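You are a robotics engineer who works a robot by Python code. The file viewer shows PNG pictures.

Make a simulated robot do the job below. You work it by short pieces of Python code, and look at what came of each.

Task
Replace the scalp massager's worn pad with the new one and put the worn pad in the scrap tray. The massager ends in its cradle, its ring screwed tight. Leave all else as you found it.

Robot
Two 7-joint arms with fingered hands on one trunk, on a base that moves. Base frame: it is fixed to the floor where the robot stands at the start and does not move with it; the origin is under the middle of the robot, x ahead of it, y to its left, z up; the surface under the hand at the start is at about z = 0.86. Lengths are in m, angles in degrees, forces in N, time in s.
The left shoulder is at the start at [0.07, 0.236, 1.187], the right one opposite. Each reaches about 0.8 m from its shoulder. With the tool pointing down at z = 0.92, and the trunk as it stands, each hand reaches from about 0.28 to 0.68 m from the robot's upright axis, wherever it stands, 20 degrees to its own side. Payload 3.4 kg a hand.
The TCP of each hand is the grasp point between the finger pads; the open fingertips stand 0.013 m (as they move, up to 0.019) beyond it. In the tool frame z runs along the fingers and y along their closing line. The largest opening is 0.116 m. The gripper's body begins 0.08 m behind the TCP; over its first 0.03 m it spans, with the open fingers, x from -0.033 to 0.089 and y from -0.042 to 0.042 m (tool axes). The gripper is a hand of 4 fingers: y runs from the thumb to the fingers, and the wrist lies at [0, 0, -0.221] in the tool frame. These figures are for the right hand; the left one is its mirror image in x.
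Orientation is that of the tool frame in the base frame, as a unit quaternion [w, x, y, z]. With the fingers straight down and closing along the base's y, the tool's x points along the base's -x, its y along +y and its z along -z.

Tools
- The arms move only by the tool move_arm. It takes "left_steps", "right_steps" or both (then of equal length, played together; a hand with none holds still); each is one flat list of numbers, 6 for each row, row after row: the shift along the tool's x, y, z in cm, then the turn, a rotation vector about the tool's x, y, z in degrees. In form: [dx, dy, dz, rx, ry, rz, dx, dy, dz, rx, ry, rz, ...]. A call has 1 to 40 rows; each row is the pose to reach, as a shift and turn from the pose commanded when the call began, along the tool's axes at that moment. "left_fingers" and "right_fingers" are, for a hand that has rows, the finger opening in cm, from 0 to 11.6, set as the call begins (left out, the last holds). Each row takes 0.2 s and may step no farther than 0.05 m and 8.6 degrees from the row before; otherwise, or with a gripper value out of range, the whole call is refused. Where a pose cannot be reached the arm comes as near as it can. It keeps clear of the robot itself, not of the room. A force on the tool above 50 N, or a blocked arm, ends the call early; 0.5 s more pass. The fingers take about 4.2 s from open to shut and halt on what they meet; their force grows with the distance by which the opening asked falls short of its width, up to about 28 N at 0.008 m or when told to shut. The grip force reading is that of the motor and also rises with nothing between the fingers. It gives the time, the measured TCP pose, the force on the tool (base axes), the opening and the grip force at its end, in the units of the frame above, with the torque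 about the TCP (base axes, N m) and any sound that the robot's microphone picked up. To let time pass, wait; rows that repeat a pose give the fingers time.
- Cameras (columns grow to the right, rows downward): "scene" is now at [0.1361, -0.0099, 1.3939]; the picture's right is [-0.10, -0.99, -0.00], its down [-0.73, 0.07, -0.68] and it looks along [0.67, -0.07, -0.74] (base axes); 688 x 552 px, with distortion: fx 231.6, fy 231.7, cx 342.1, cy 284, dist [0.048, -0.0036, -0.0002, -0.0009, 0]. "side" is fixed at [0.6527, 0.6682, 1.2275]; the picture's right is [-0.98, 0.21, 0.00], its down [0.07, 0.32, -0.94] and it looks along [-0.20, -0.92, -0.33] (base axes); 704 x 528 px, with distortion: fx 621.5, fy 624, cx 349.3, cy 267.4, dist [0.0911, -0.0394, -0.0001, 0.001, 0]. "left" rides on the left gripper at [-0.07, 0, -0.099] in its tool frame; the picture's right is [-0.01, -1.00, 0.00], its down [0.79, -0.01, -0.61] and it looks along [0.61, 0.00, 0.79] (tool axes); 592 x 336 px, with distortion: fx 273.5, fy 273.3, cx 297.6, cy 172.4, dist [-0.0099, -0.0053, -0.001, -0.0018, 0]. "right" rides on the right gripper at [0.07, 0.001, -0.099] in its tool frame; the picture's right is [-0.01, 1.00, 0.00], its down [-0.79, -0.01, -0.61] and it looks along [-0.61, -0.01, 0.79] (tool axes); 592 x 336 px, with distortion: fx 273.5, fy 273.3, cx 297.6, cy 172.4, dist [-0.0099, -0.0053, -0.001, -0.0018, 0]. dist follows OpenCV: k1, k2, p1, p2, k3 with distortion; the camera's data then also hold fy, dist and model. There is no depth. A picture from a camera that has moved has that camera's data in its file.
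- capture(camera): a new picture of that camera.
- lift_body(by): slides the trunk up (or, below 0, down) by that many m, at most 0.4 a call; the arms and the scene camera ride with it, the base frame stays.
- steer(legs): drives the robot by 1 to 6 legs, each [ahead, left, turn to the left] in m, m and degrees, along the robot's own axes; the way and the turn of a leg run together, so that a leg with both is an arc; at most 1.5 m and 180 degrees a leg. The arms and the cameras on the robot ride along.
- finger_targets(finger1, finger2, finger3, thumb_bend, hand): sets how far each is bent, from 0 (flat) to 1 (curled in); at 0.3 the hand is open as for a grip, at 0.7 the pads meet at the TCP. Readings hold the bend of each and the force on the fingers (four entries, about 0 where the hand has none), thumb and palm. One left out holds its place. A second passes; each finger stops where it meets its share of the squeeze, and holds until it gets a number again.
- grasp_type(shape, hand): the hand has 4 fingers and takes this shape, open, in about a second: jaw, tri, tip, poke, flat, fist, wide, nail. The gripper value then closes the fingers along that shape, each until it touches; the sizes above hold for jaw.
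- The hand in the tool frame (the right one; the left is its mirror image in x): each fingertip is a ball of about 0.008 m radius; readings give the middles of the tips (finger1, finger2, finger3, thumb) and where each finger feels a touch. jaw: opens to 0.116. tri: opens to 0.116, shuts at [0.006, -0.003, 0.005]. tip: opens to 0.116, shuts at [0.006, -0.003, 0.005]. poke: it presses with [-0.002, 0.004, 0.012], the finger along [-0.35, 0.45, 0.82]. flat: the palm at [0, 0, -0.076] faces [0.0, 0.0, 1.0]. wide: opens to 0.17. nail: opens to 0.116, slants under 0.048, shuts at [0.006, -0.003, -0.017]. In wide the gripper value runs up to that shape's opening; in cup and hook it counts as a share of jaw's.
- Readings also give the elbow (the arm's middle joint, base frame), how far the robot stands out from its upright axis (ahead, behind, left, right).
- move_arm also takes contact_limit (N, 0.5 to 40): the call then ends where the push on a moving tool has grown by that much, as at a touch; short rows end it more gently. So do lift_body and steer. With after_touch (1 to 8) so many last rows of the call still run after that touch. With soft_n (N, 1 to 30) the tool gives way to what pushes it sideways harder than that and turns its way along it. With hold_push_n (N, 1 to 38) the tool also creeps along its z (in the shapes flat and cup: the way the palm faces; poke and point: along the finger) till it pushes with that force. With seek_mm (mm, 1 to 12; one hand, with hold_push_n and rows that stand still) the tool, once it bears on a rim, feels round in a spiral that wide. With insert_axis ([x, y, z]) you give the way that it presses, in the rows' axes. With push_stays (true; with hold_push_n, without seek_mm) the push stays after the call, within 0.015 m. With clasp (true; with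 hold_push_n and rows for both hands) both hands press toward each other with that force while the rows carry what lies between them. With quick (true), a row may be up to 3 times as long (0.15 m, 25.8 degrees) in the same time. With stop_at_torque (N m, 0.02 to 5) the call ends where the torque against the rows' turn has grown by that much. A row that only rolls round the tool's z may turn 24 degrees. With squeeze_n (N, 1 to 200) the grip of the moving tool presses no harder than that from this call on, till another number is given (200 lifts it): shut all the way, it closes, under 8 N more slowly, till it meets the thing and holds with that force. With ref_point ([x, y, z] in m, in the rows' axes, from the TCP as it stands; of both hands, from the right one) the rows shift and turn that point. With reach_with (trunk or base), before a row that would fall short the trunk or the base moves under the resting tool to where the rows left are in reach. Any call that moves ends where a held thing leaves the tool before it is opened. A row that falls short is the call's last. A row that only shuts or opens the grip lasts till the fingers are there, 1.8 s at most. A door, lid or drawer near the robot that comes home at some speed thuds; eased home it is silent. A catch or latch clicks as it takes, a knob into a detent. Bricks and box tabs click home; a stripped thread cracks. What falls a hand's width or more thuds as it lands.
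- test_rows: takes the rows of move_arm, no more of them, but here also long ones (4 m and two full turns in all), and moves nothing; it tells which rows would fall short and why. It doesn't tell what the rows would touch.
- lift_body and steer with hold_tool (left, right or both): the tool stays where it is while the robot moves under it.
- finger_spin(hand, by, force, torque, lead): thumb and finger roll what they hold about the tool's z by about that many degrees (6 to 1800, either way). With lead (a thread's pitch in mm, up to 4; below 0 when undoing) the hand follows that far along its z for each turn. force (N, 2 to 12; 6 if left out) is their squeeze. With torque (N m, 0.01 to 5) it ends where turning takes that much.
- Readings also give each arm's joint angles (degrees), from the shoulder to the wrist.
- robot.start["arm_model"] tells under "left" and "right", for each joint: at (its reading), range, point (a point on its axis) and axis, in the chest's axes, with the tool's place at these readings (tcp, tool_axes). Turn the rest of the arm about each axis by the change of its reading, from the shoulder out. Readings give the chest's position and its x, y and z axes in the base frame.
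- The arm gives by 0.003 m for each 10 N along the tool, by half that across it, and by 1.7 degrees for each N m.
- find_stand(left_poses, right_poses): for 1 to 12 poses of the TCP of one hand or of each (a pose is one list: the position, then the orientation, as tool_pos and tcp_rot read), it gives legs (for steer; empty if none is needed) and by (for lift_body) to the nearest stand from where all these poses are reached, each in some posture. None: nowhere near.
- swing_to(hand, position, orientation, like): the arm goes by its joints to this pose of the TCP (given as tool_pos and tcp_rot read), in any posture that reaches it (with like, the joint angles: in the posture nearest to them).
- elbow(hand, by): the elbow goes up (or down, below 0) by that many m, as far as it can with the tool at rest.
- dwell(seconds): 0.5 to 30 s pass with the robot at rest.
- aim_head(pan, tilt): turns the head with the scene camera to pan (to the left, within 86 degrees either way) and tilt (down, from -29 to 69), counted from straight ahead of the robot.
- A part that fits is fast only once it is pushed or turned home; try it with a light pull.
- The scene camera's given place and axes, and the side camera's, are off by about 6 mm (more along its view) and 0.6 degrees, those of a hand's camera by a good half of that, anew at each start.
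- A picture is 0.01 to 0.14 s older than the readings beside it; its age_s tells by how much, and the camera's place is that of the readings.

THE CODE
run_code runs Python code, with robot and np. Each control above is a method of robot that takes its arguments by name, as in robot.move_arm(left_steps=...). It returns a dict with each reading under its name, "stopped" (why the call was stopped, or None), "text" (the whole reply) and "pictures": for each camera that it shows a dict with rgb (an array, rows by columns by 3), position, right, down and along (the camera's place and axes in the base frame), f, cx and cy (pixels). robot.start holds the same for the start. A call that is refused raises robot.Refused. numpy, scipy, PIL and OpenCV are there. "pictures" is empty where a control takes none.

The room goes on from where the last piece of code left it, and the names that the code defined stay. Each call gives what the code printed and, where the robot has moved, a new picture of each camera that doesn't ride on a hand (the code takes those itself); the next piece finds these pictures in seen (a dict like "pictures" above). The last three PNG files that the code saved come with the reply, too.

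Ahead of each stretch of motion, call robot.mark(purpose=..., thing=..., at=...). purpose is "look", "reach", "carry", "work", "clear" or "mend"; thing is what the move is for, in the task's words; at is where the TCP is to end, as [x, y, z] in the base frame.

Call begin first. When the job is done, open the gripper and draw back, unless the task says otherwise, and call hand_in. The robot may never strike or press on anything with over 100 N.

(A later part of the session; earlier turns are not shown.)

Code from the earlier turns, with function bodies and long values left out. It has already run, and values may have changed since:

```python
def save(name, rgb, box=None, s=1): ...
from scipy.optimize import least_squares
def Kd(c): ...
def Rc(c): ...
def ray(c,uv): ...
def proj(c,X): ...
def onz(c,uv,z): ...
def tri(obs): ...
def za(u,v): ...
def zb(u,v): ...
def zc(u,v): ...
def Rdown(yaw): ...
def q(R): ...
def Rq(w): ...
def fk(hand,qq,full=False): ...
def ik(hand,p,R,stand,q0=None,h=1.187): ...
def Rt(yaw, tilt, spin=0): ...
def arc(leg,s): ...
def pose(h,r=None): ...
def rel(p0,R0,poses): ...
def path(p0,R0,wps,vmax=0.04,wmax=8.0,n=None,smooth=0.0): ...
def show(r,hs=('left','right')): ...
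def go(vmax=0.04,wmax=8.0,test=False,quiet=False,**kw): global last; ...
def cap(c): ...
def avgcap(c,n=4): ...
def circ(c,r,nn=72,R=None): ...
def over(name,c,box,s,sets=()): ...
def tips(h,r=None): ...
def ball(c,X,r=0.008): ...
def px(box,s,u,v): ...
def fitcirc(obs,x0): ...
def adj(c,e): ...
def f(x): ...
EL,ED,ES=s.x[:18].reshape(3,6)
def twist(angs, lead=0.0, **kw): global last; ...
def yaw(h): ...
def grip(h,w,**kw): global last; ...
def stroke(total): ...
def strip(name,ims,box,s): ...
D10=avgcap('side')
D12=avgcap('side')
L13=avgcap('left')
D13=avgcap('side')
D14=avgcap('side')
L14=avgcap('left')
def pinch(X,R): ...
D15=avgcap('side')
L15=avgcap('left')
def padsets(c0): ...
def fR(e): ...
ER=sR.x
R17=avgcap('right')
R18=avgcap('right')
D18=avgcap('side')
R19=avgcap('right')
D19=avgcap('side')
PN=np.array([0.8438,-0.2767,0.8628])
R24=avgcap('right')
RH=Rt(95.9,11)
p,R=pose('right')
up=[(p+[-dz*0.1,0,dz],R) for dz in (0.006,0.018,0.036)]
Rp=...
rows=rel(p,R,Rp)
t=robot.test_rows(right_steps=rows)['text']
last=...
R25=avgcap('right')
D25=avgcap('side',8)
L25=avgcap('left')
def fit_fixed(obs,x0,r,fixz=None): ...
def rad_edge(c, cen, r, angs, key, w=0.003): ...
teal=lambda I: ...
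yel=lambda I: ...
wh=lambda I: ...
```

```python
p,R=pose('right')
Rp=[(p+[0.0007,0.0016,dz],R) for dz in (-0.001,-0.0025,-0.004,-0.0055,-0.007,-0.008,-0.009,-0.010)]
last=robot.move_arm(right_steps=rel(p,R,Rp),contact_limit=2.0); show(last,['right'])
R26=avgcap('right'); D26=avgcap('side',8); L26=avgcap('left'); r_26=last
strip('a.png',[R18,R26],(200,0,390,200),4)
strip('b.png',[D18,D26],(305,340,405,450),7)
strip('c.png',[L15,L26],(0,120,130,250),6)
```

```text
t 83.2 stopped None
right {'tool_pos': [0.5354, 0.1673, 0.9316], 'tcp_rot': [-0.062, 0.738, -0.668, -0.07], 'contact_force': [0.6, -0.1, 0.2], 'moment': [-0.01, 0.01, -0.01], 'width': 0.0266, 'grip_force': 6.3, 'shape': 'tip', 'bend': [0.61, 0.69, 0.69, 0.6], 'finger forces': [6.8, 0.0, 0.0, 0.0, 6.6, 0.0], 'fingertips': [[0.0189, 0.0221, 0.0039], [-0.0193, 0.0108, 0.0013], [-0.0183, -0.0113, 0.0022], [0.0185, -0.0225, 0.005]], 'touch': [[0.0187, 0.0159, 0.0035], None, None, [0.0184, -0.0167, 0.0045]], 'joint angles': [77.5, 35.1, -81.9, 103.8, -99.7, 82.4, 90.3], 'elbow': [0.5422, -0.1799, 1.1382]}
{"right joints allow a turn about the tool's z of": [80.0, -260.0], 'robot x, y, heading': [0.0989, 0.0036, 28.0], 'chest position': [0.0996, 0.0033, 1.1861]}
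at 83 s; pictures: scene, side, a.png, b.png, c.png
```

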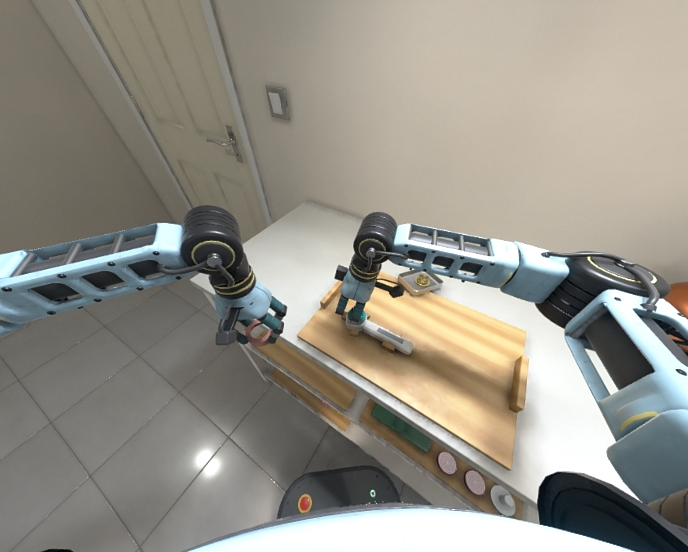

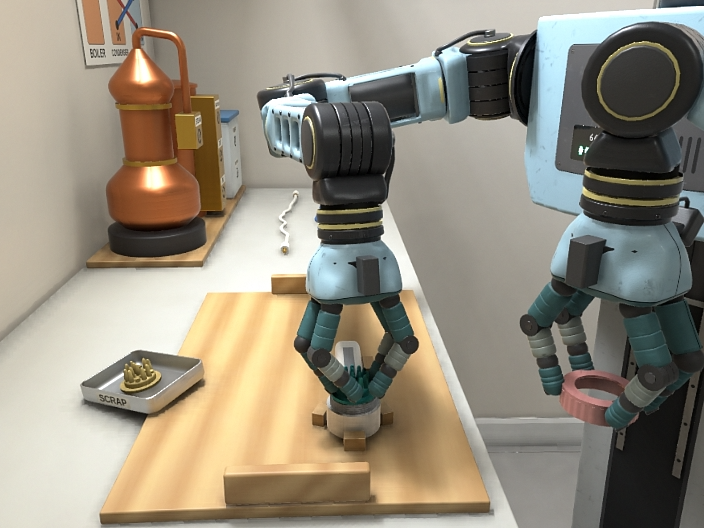

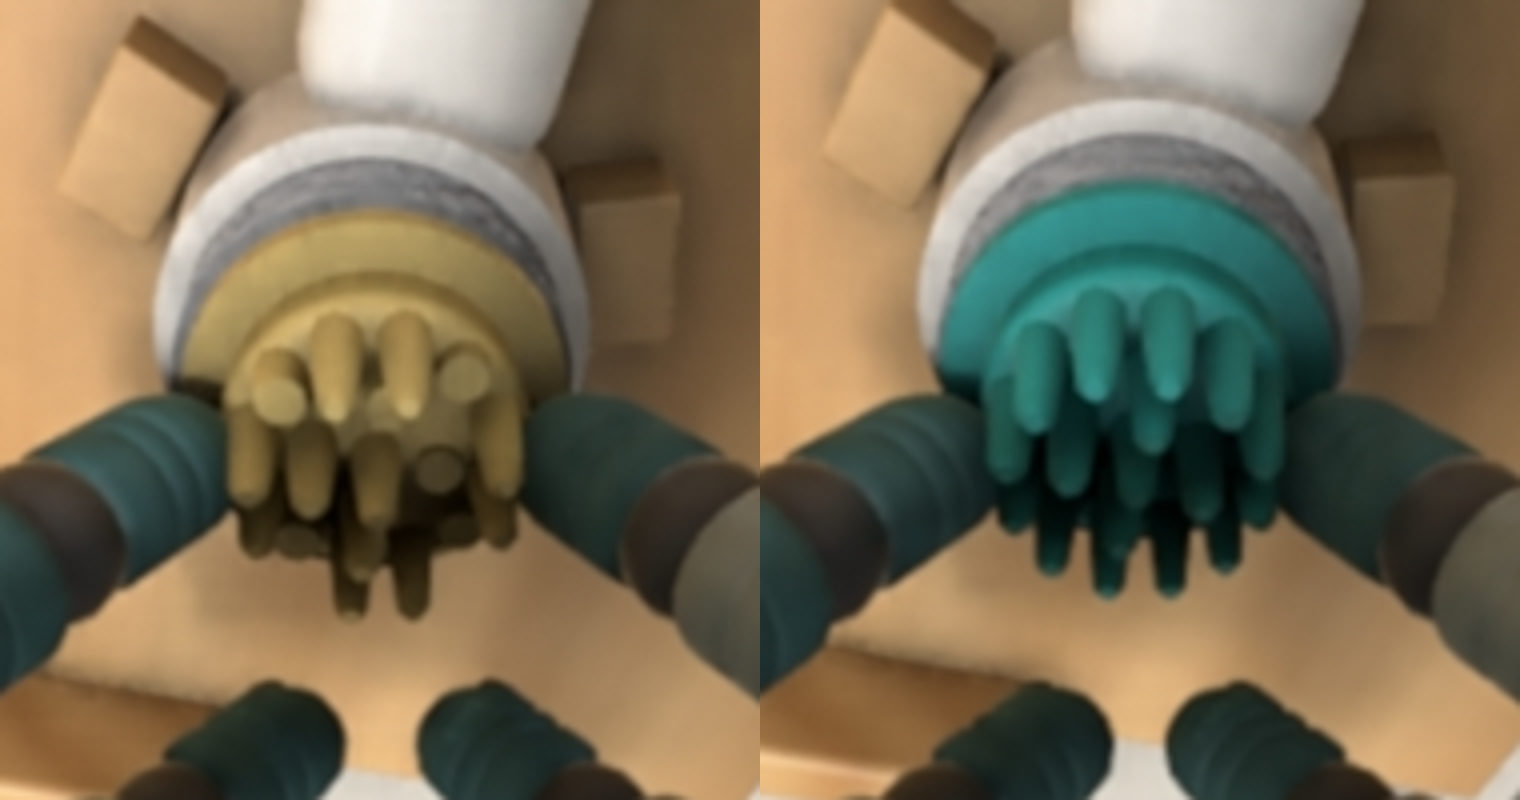

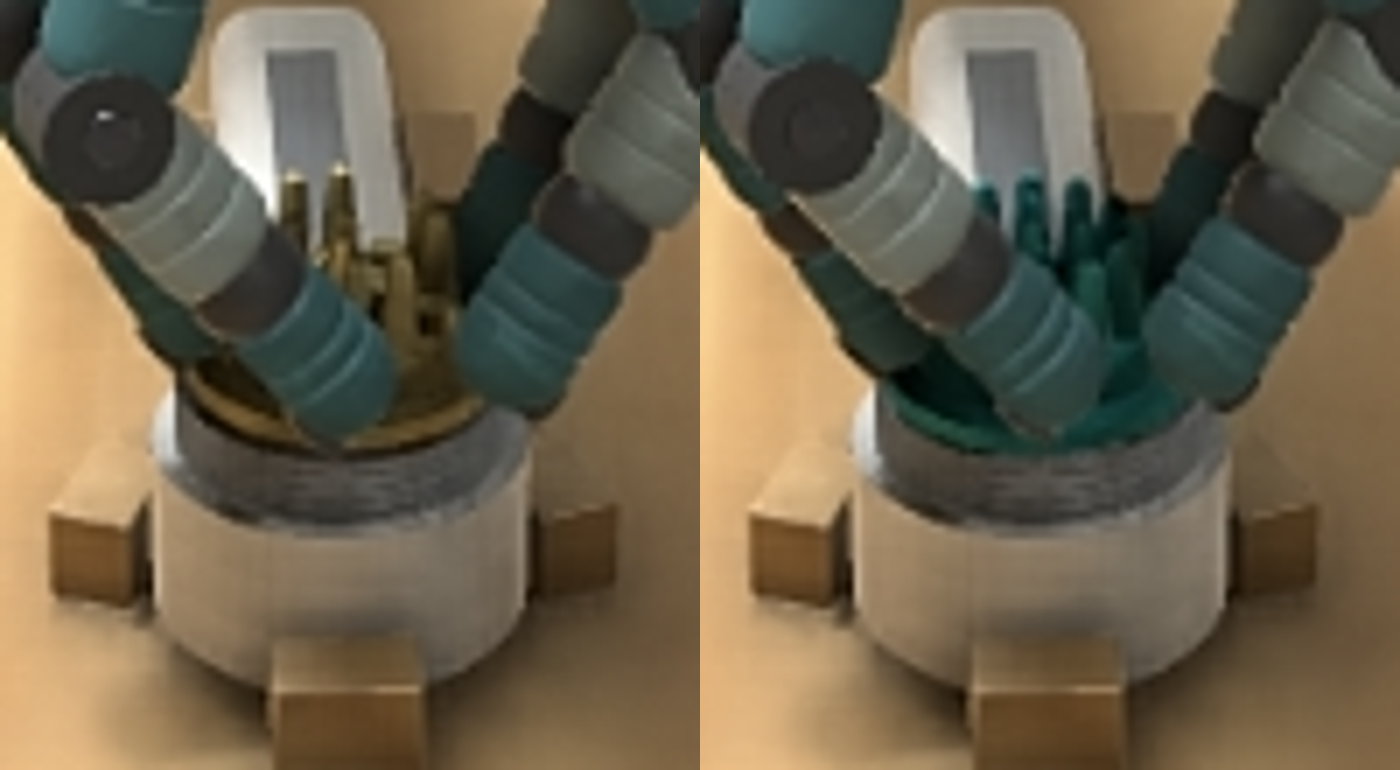

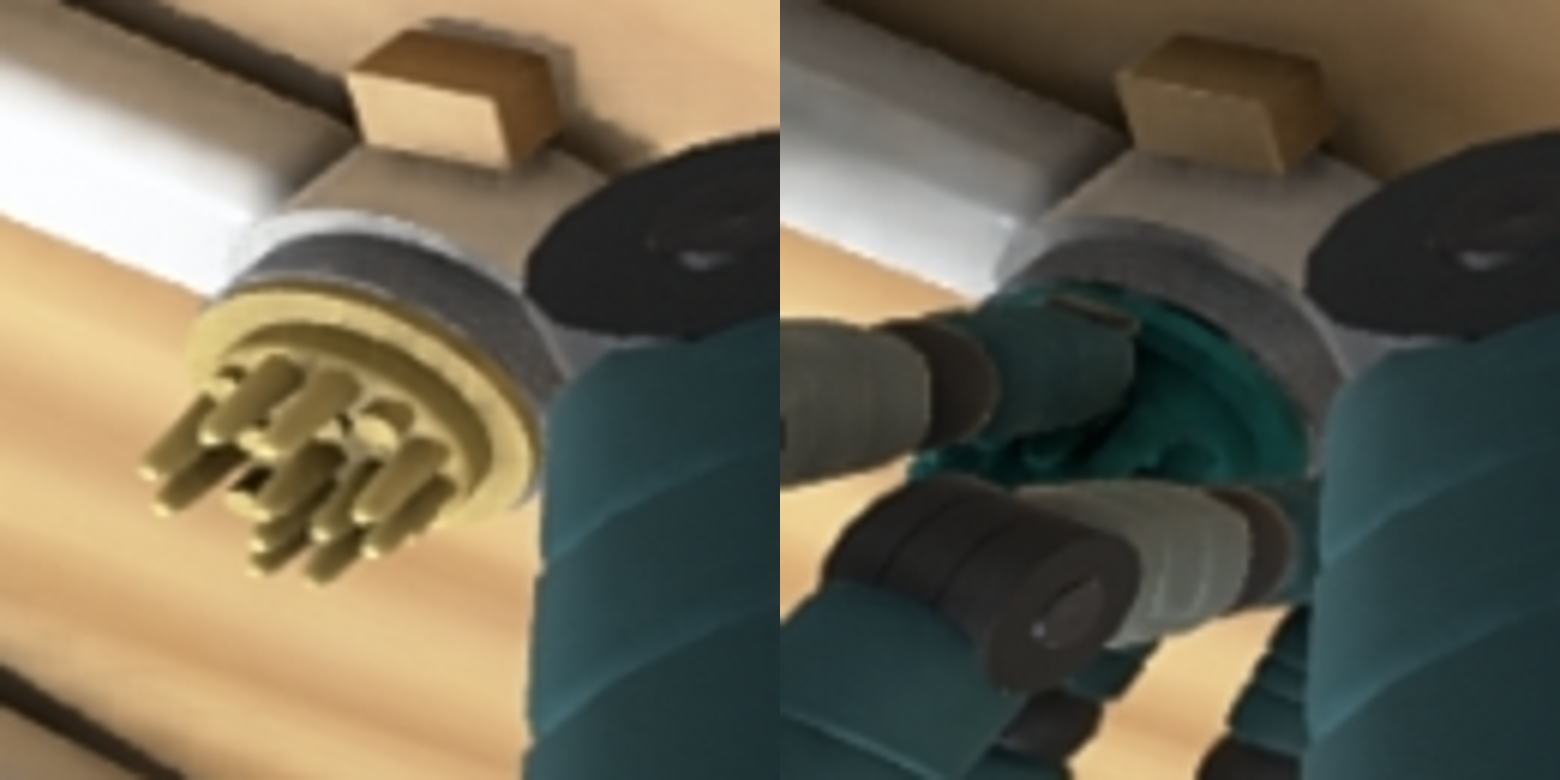

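```python
p,R=pose('right')
last=robot.move_arm(right_steps=rel(p,R,[(p+[-0.0002,0,dz],R) for dz in (-0.0005,-0.001)]),contact_limit=2.5); show(last,['right'])
robot.mark(purpose='clear',thing='new pad',at=[0.60,-0.13,1.03])
grip('right',4.4)
R27=avgcap('right')
pr,Rr=pose('right'); pl,Rl=pose('left')
up=[(pr+[0,0,dz],Rr) for dz in (0.008,0.022,0.04)]
Rp=up+path(up[-1][0],Rr,[([0.542,0.135,0.992],Rt(91,11)),([0.60,-0.13,1.03],Rt(55,8))],n=11)
print(robot.test_rows(right_steps=rel(pr,Rr,Rp))['text'])
last=robot.move_arm(right_steps=rel(pr,Rr,Rp)); show(last,['right'])
D28=avgcap('side',8); L28=avgcap('left')
strip('a.png',[R17,R27],(200,0,390,200),4)
strip('b.png',[D15,D28],(305,340,405,450),7)
strip('c.png',[L15,L28],(0,120,130,250),6)
```

```text
t 84.2 stopped None
right {'tool_pos': [0.5353, 0.1674, 0.9314], 'tcp_rot': [-0.062, 0.738, -0.668, -0.069], 'contact_force': [-0.4, -0.4, 0.9], 'moment': [-0.07, -0.01, 0.0], 'width': 0.0266, 'grip_force': 6.7, 'shape': 'tip', 'bend': [0.61, 0.69, 0.69, 0.6], 'finger forces': [6.9, 0.1, 0.0, 0.0, 6.8, 0.0], 'fingertips': [[0.0189, 0.0221, 0.0039], [-0.0193, 0.0108, 0.0013], [-0.0183, -0.0113, 0.0022], [0.0185, -0.0225, 0.005]], 'touch': [[0.0191, 0.0165, 0.004], None, None, [0.0177, -0.017, 0.0033]], 'joint angles': [77.5, 35.0, -81.9, 103.8, -99.8, 82.4, 90.3], 'elbow': [0.5393, -0.1797, 1.1369]}
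{"right joints allow a turn about the tool's z of": [80.0, -260.0], 'robot x, y, heading': [0.0989, 0.0036, 28.0], 'chest position': [0.0995, 0.0032, 1.1861]}
t 85.7 stopped None
right {'tool_pos': [0.5359, 0.1667, 0.9309], 'tcp_rot': [-0.062, 0.738, -0.668, -0.07], 'contact_force': [-0.7, 0.3, 0.0], 'mean force': [0.03, 0.13, 0.29], 'moment': [0.02, -0.04, -0.03], 'width': 0.0439, 'grip_force': 0.0, 'shape': 'tip', 'bend': [0.55, 0.55, 0.56, 0.55], 'finger forces': [0.0, 0.0, 0.1, 0.1, 0.0, 0.0], 'fingertips': [[0.0191, 0.0298, 0.0047], [-0.0185, 0.0289, 0.0044], [-0.019, -0.0289, 0.0041], [0.0188, -0.0294, 0.0048]], 'joint angles': [77.4, 35.2, -82.0, 103.9, -99.8, 82.3, 90.2], 'elbow': [0.5426, -0.1823, 1.1393]}
{"right joints allow a turn about the tool's z of": [80.0, -260.0], 'robot x, y, heading': [0.0989, 0.0036, 28.0], 'chest position': [0.0997, 0.0033, 1.1861]}
every row is in reach
right fingertips at the last pose, as now bent (base frame): [[0.565, -0.127, 1.024], [0.588, -0.097, 1.03], [0.635, -0.13, 1.03], [0.614, -0.162, 1.025]]
t 89.1 stopped None
right {'tool_pos': [0.6007, -0.1314, 1.0294], 'tcp_rot': [0.06, -0.462, 0.884, 0.032], 'contact_force': [1.0, -0.8, 0.0], 'moment': [-0.04, 0.01, 0.0], 'width': 0.0442, 'grip_force': 0.1, 'shape': 'tip', 'bend': [0.55, 0.55, 0.55, 0.55], 'finger forces': [0.1, 0.1, 0.0, 0.0, 0.1, 0.0], 'fingertips': [[0.0191, 0.0298, 0.0047], [-0.0185, 0.0289, 0.0044], [-0.0197, -0.0307, 0.0047], [0.0188, -0.0294, 0.0048]], 'joint angles': [81.0, 91.9, -68.5, 125.1, -83.4, 92.3, 96.9], 'elbow': [0.4152, -0.4058, 1.1955]}
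{"right joints allow a turn about the tool's z of": [70.0, -260.0], 'robot x, y, heading': [0.0989, 0.0036, 28.0], 'chest position': [0.0991, 0.0035, 1.1863]}
at 89 s; pictures: scene, side, a.png, b.png, c.png
```

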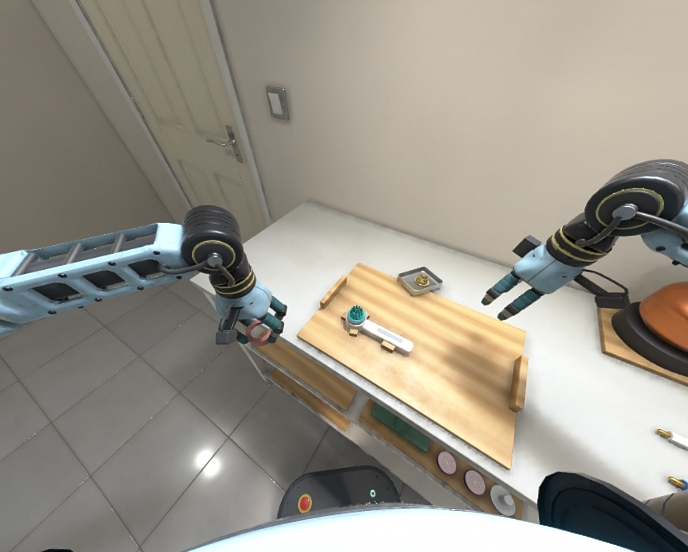

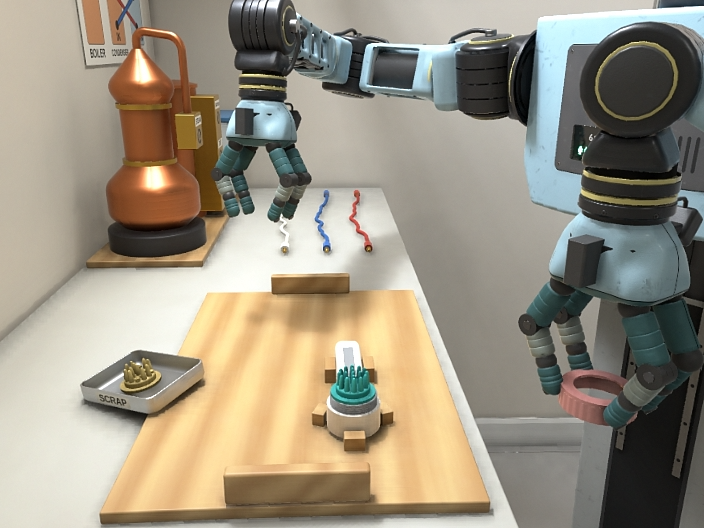

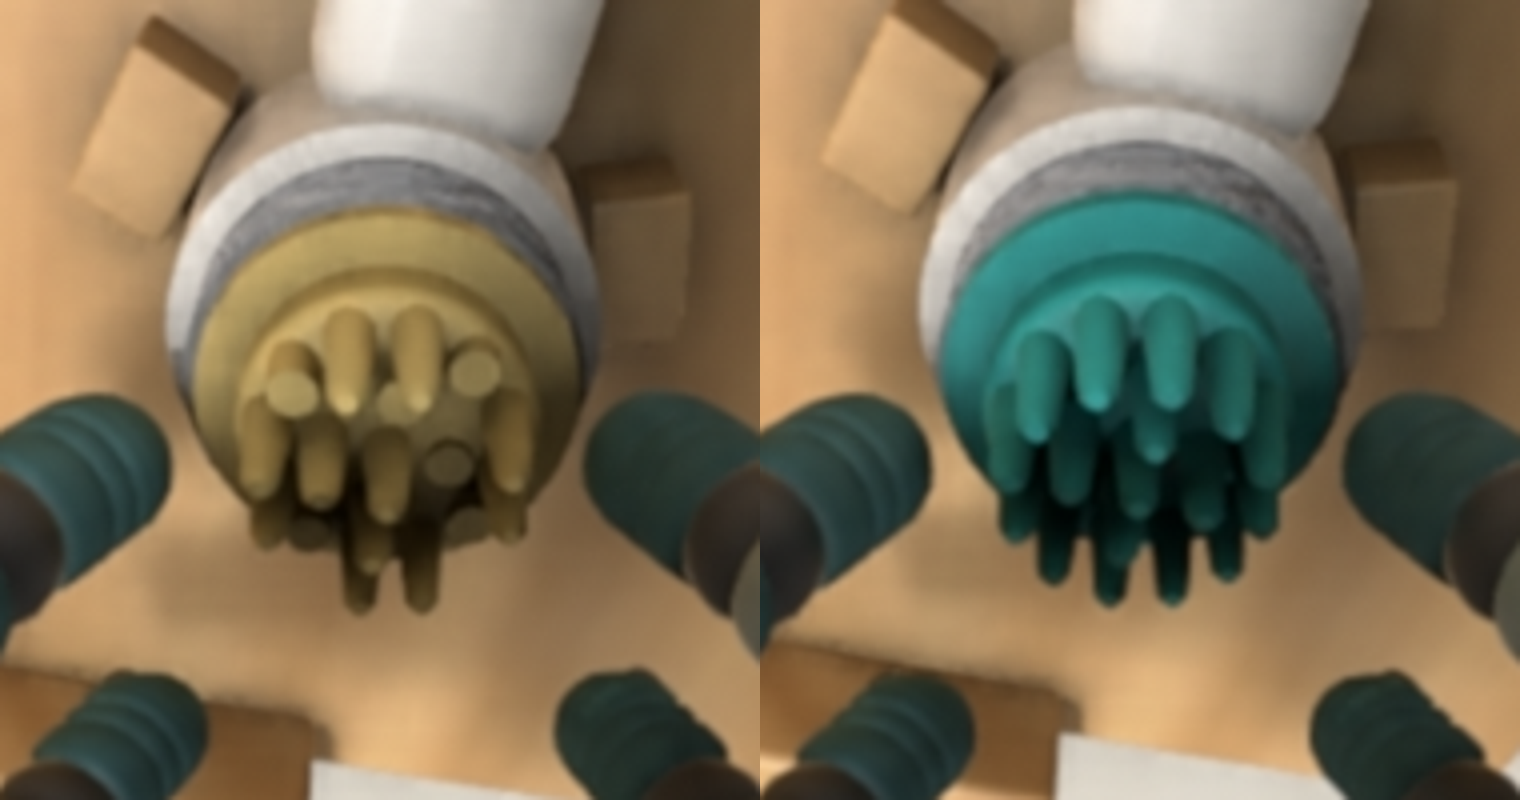

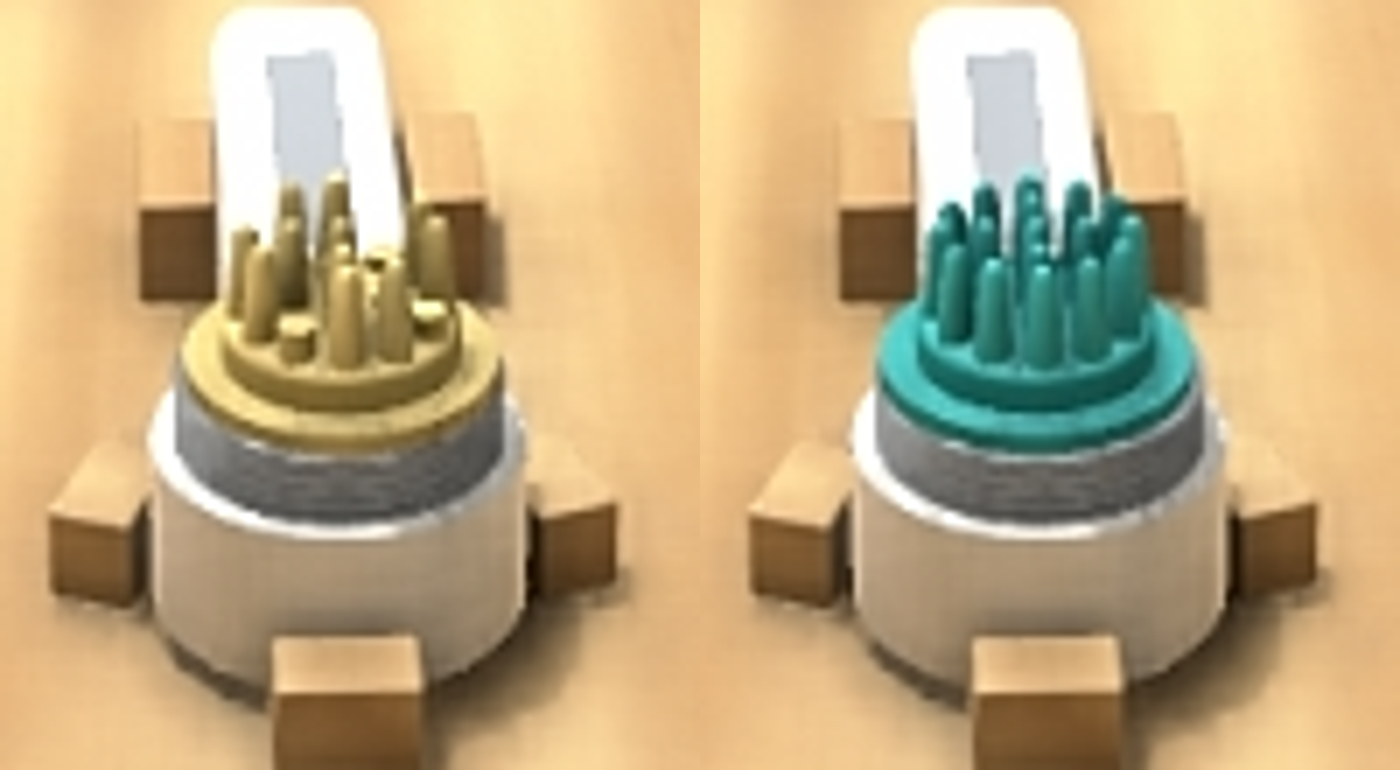

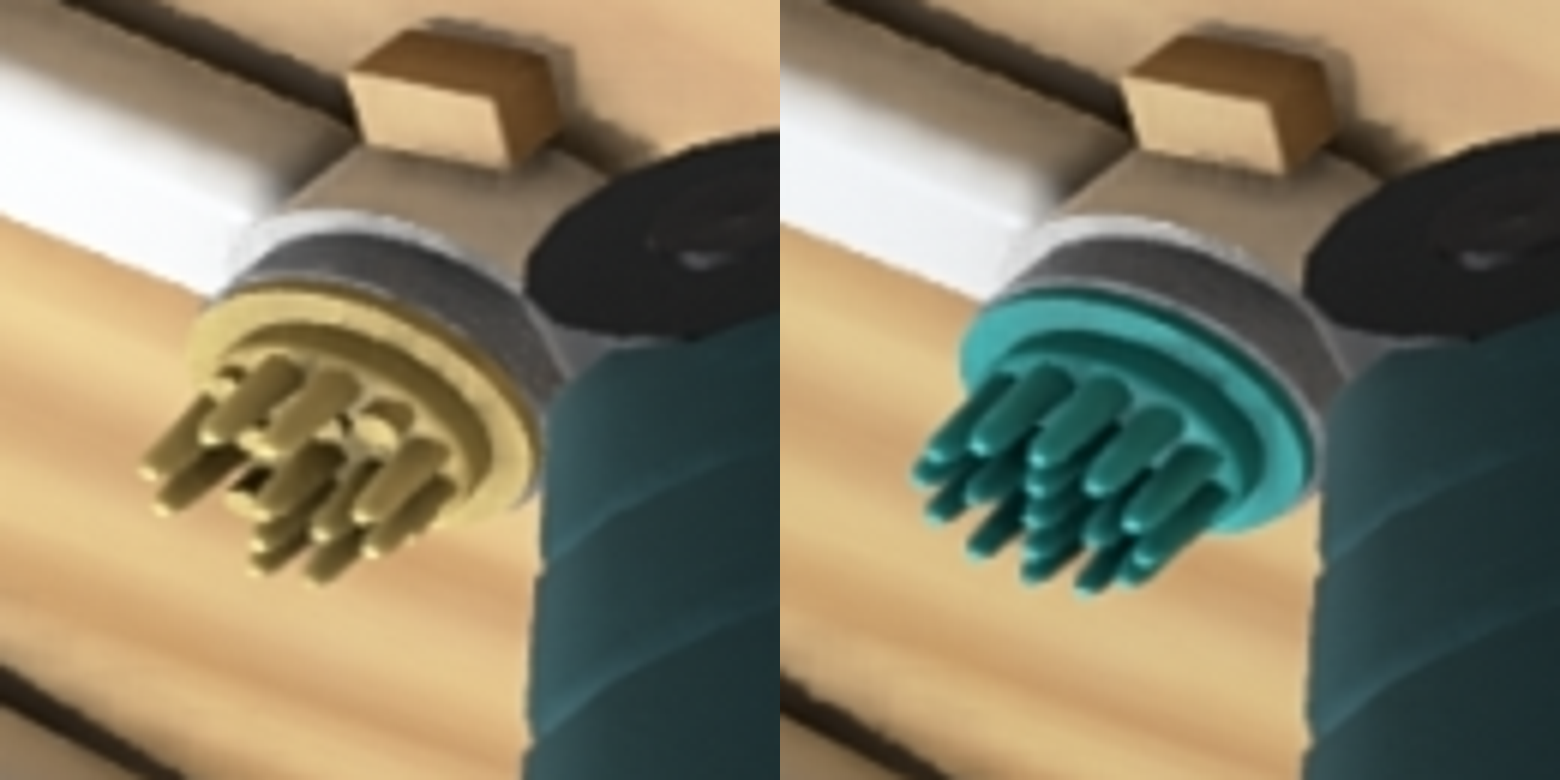

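```python
robot.mark(purpose='carry',thing="massager's ring",at=[0.5372,0.1475,0.922])
RL=Rdown(-157.4)
go(left=[([0.52,0.165,0.972],RL),([0.5372,0.1475,0.953],RL),([0.5372,0.1475,0.938],RL)],vmax=0.025)
D29=avgcap('side',8); L29=avgcap('left'); r_29=last
strip('a.png',[L14,L29],(205,40,395,230),4)
strip('b.png',[D14,D29],(305,330,405,450),7)
```

```text
t 92.2 stopped None
left {'tool_pos': [0.5377, 0.1465, 0.9384], 'tcp_rot': [0.0, 0.981, 0.195, -0.001], 'contact_force': [1.1, -1.1, 0.0], 'moment': [-0.04, 0.01, -0.02], 'width': 0.0389, 'grip_force': 18.1, 'shape': 'jaw', 'bend': [0.58, 0.58, 0.57, 0.57], 'finger forces': [17.5, 18.9, 20.5, 0.0, 19.6, 0.0], 'fingertips': [[-0.0188, 0.0255, 0.0043], [0.0188, 0.0259, 0.0041], [0.0189, -0.0255, 0.0036], [-0.0175, -0.0259, 0.0037]], 'touch': [[-0.0152, 0.0229, 0.0037], [0.0158, 0.0218, 0.004], [0.0147, -0.0229, 0.0036], [-0.0149, -0.0221, 0.0039]], 'joint angles': [86.2, -0.7, -90.0, 72.9, -93.8, 88.9, 158.1], 'elbow': [0.3044, 0.3428, 1.1692]}
{"left joints allow a turn about the tool's z of": [330.0, -10.0], 'robot x, y, heading': [0.0989, 0.0036, 28.0], 'chest position': [0.1004, 0.0005, 1.1871]}
at 92 s; pictures: scene, side, a.png, b.png
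```

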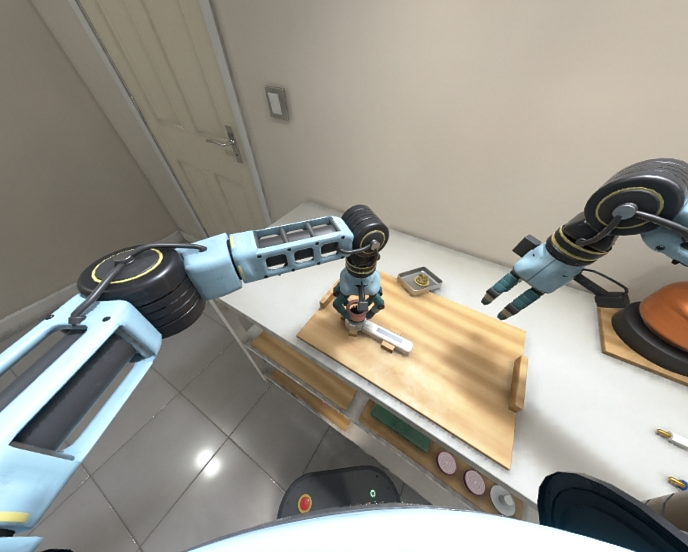

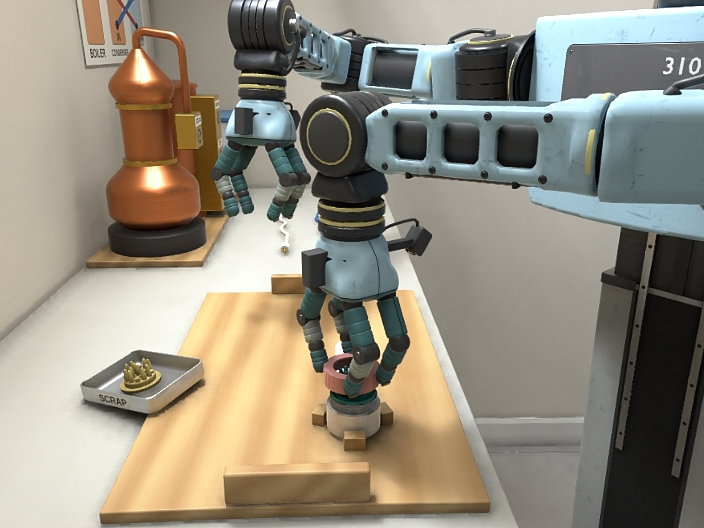

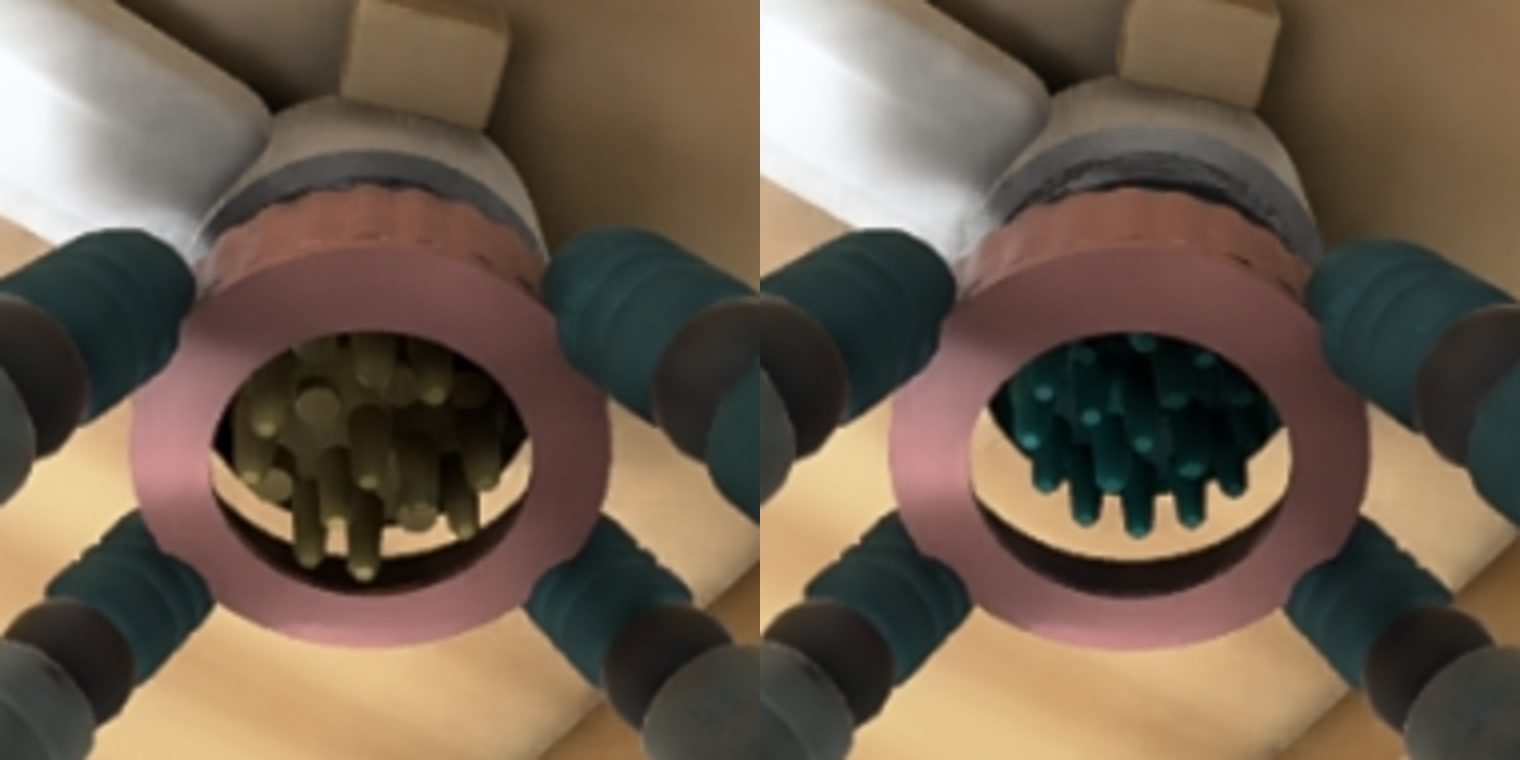

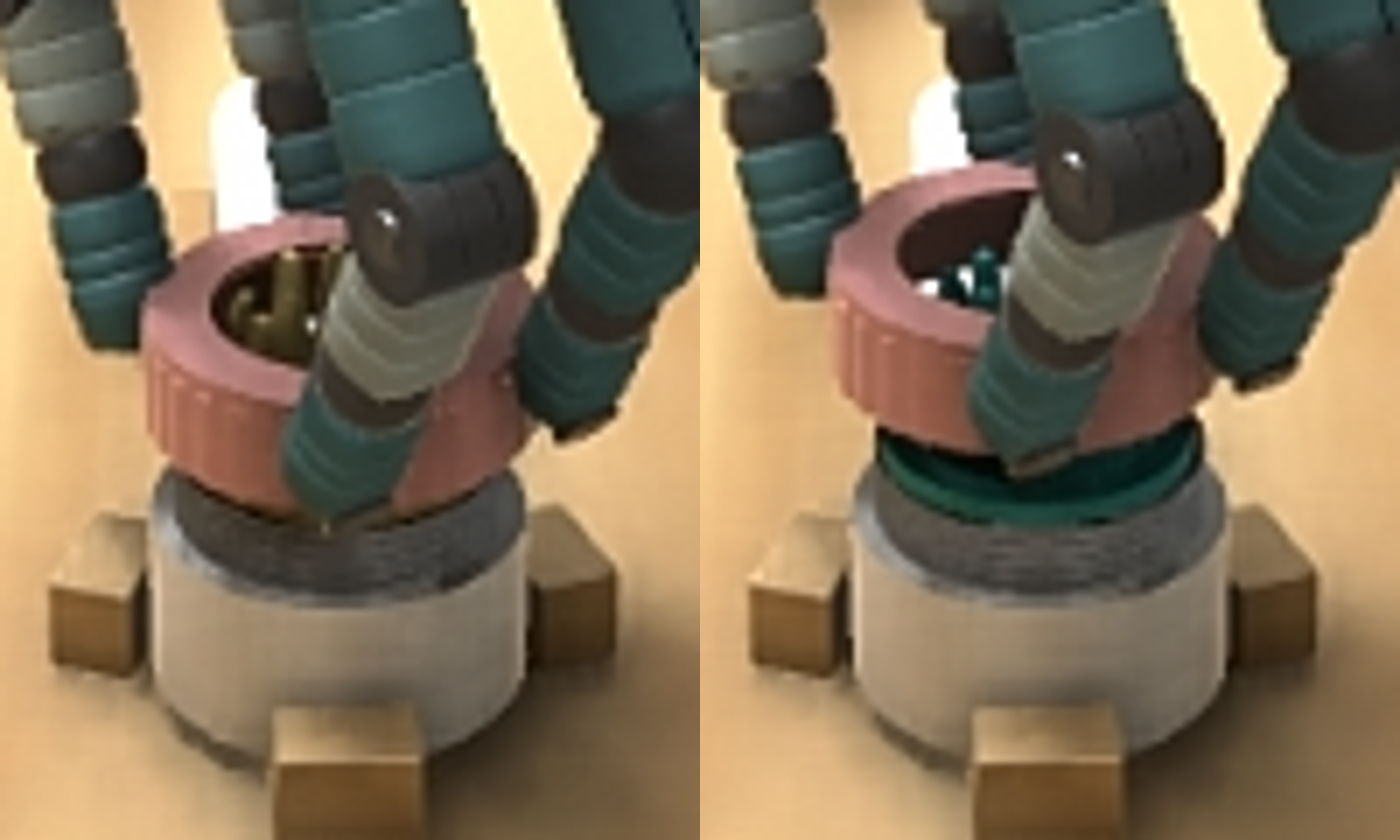

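```python
p,R=pose('left')
Lp=[(p+[-0.0015,0.001,dz],R) for dz in (-0.001,-0.003,-0.006,-0.009,-0.011,-0.013,-0.015,-0.0165,-0.018,-0.019)]
last=robot.move_arm(left_steps=rel(p,R,Lp),contact_limit=3.0); show(last,['left'])
D30=avgcap('side',8); L30=avgcap('left'); r_30=last
strip('a.png',[L13,L30],(205,40,395,230),4)
strip('b.png',[D12,D13,D30],(310,330,400,455),6)
```

```text
t 95.0 stopped stopped in row 10 (left hand): the force on the tool changed by as much as was asked; the commanded pose now lies on the row's line, as far along as the tool got
left {'tool_pos': [0.5375, 0.1486, 0.9214], 'tcp_rot': [0.0, 0.981, 0.195, -0.001], 'contact_force': [-0.2, 0.1, -0.2], 'moment': [0.0, 0.0, 0.05], 'width': 0.0392, 'grip_force': 17.8, 'shape': 'jaw', 'bend': [0.58, 0.58, 0.57, 0.56], 'finger forces': [17.7, 18.7, 20.1, 0.0, 19.5, 0.0], 'fingertips': [[-0.0188, 0.0255, 0.0043], [0.0188, 0.0259, 0.0041], [0.019, -0.0274, 0.004], [-0.0175, -0.0259, 0.0037]], 'touch': [[-0.015, 0.0217, 0.0034], [0.0163, 0.0221, 0.0038], [0.0149, -0.0231, 0.0045], [-0.0152, -0.0223, 0.0035]], 'joint angles': [84.6, -0.5, -91.2, 72.8, -94.8, 87.2, 157.8], 'elbow': [0.3013, 0.3442, 1.1605]}
{"left joints allow a turn about the tool's z of": [330.0, -10.0], 'robot x, y, heading': [0.0989, 0.0036, 28.0], 'chest position': [0.1003, 0.0006, 1.187], 'stopped in row 10 (left hand)': "the force on the tool changed by as much as was asked; the commanded pose now lies on the row's line, as far along as the tool got"}
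at 95 s; pictures: scene, side, a.png, b.png
```

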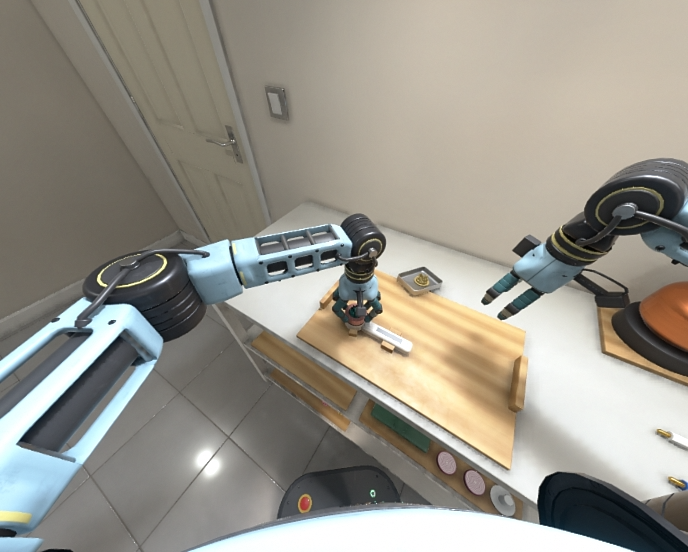

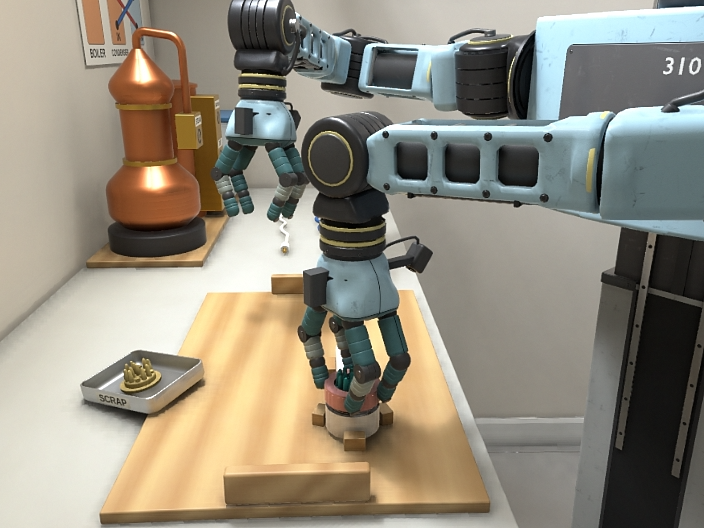

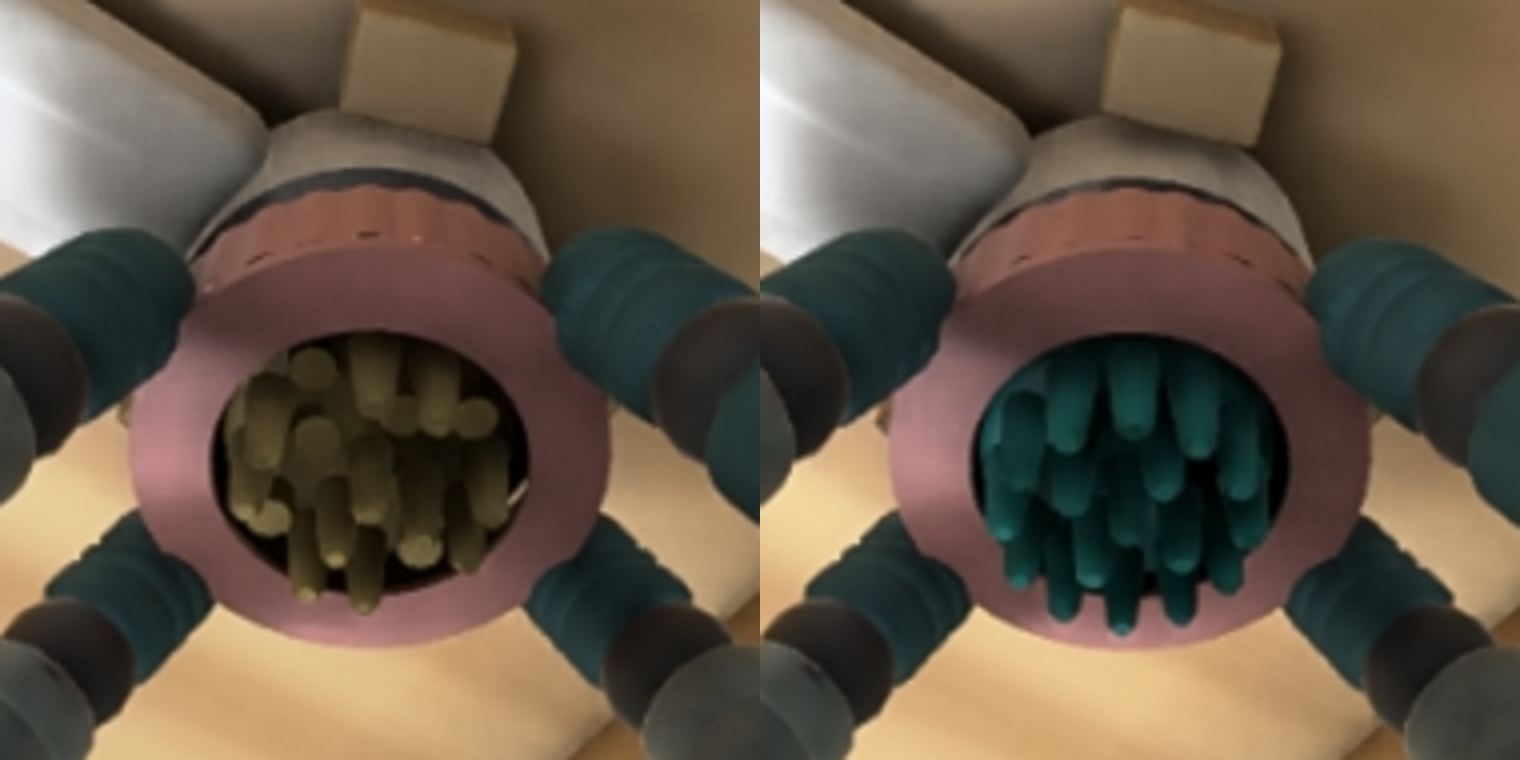

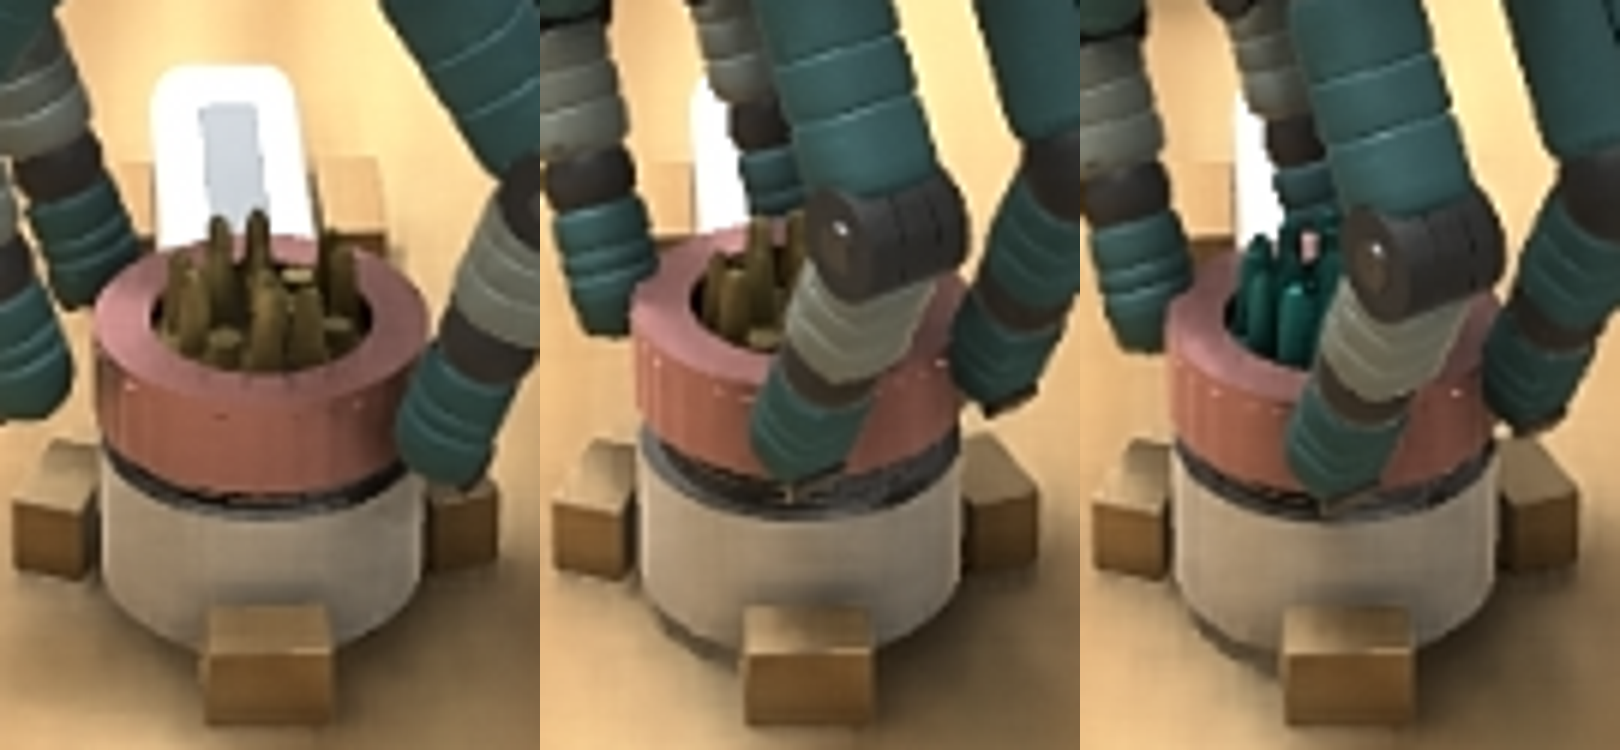

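```python
robot.mark(purpose='work',thing="massager's ring",at=[0.5372,0.148,0.9155])
twist([-2,-6]+[a-6 for a in stroke(-314)],lead=2.0,hold_push_n=4,stop_at_torque=0.25)
D31=avgcap('side',8); L31=avgcap('left'); r_31=last
strip('a.png',[L30,L31],(205,40,395,230),4)
strip('b.png',[D12,D10,D31],(310,330,400,455),6)
```

```text
t 99.4 stopped None
left {'tool_pos': [0.5381, 0.1474, 0.919], 'tcp_rot': [0.002, 0.855, 0.518, 0.001], 'contact_force': [1.1, 0.5, 4.7], 'moment': [0.0, 0.03, 0.06], 'width': 0.0388, 'grip_force': 18.2, 'shape': 'jaw', 'bend': [0.58, 0.58, 0.57, 0.57], 'finger forces': [18.0, 18.9, 19.0, 0.0, 16.5, 0.1], 'fingertips': [[-0.0188, 0.0255, 0.0043], [0.0188, 0.0259, 0.0041], [0.019, -0.0274, 0.004], [-0.019, -0.0264, 0.0041]], 'touch': [[-0.0146, 0.0213, 0.0043], [0.016, 0.0228, 0.0043], [0.0156, -0.0231, 0.0045], [-0.0155, -0.0215, 0.0037]], 'joint angles': [87.3, -0.5, -95.0, 73.0, -91.2, 84.2, -162.0], 'elbow': [0.3048, 0.3411, 1.1702]}
{"left joints allow a turn about the tool's z of": [10.0, -330.0], 'robot x, y, heading': [0.0989, 0.0036, 28.0], 'chest position': [0.1002, 0.0006, 1.1871]}
yaw -117.6
at 99 s; pictures: scene, side, a.png, b.png
```

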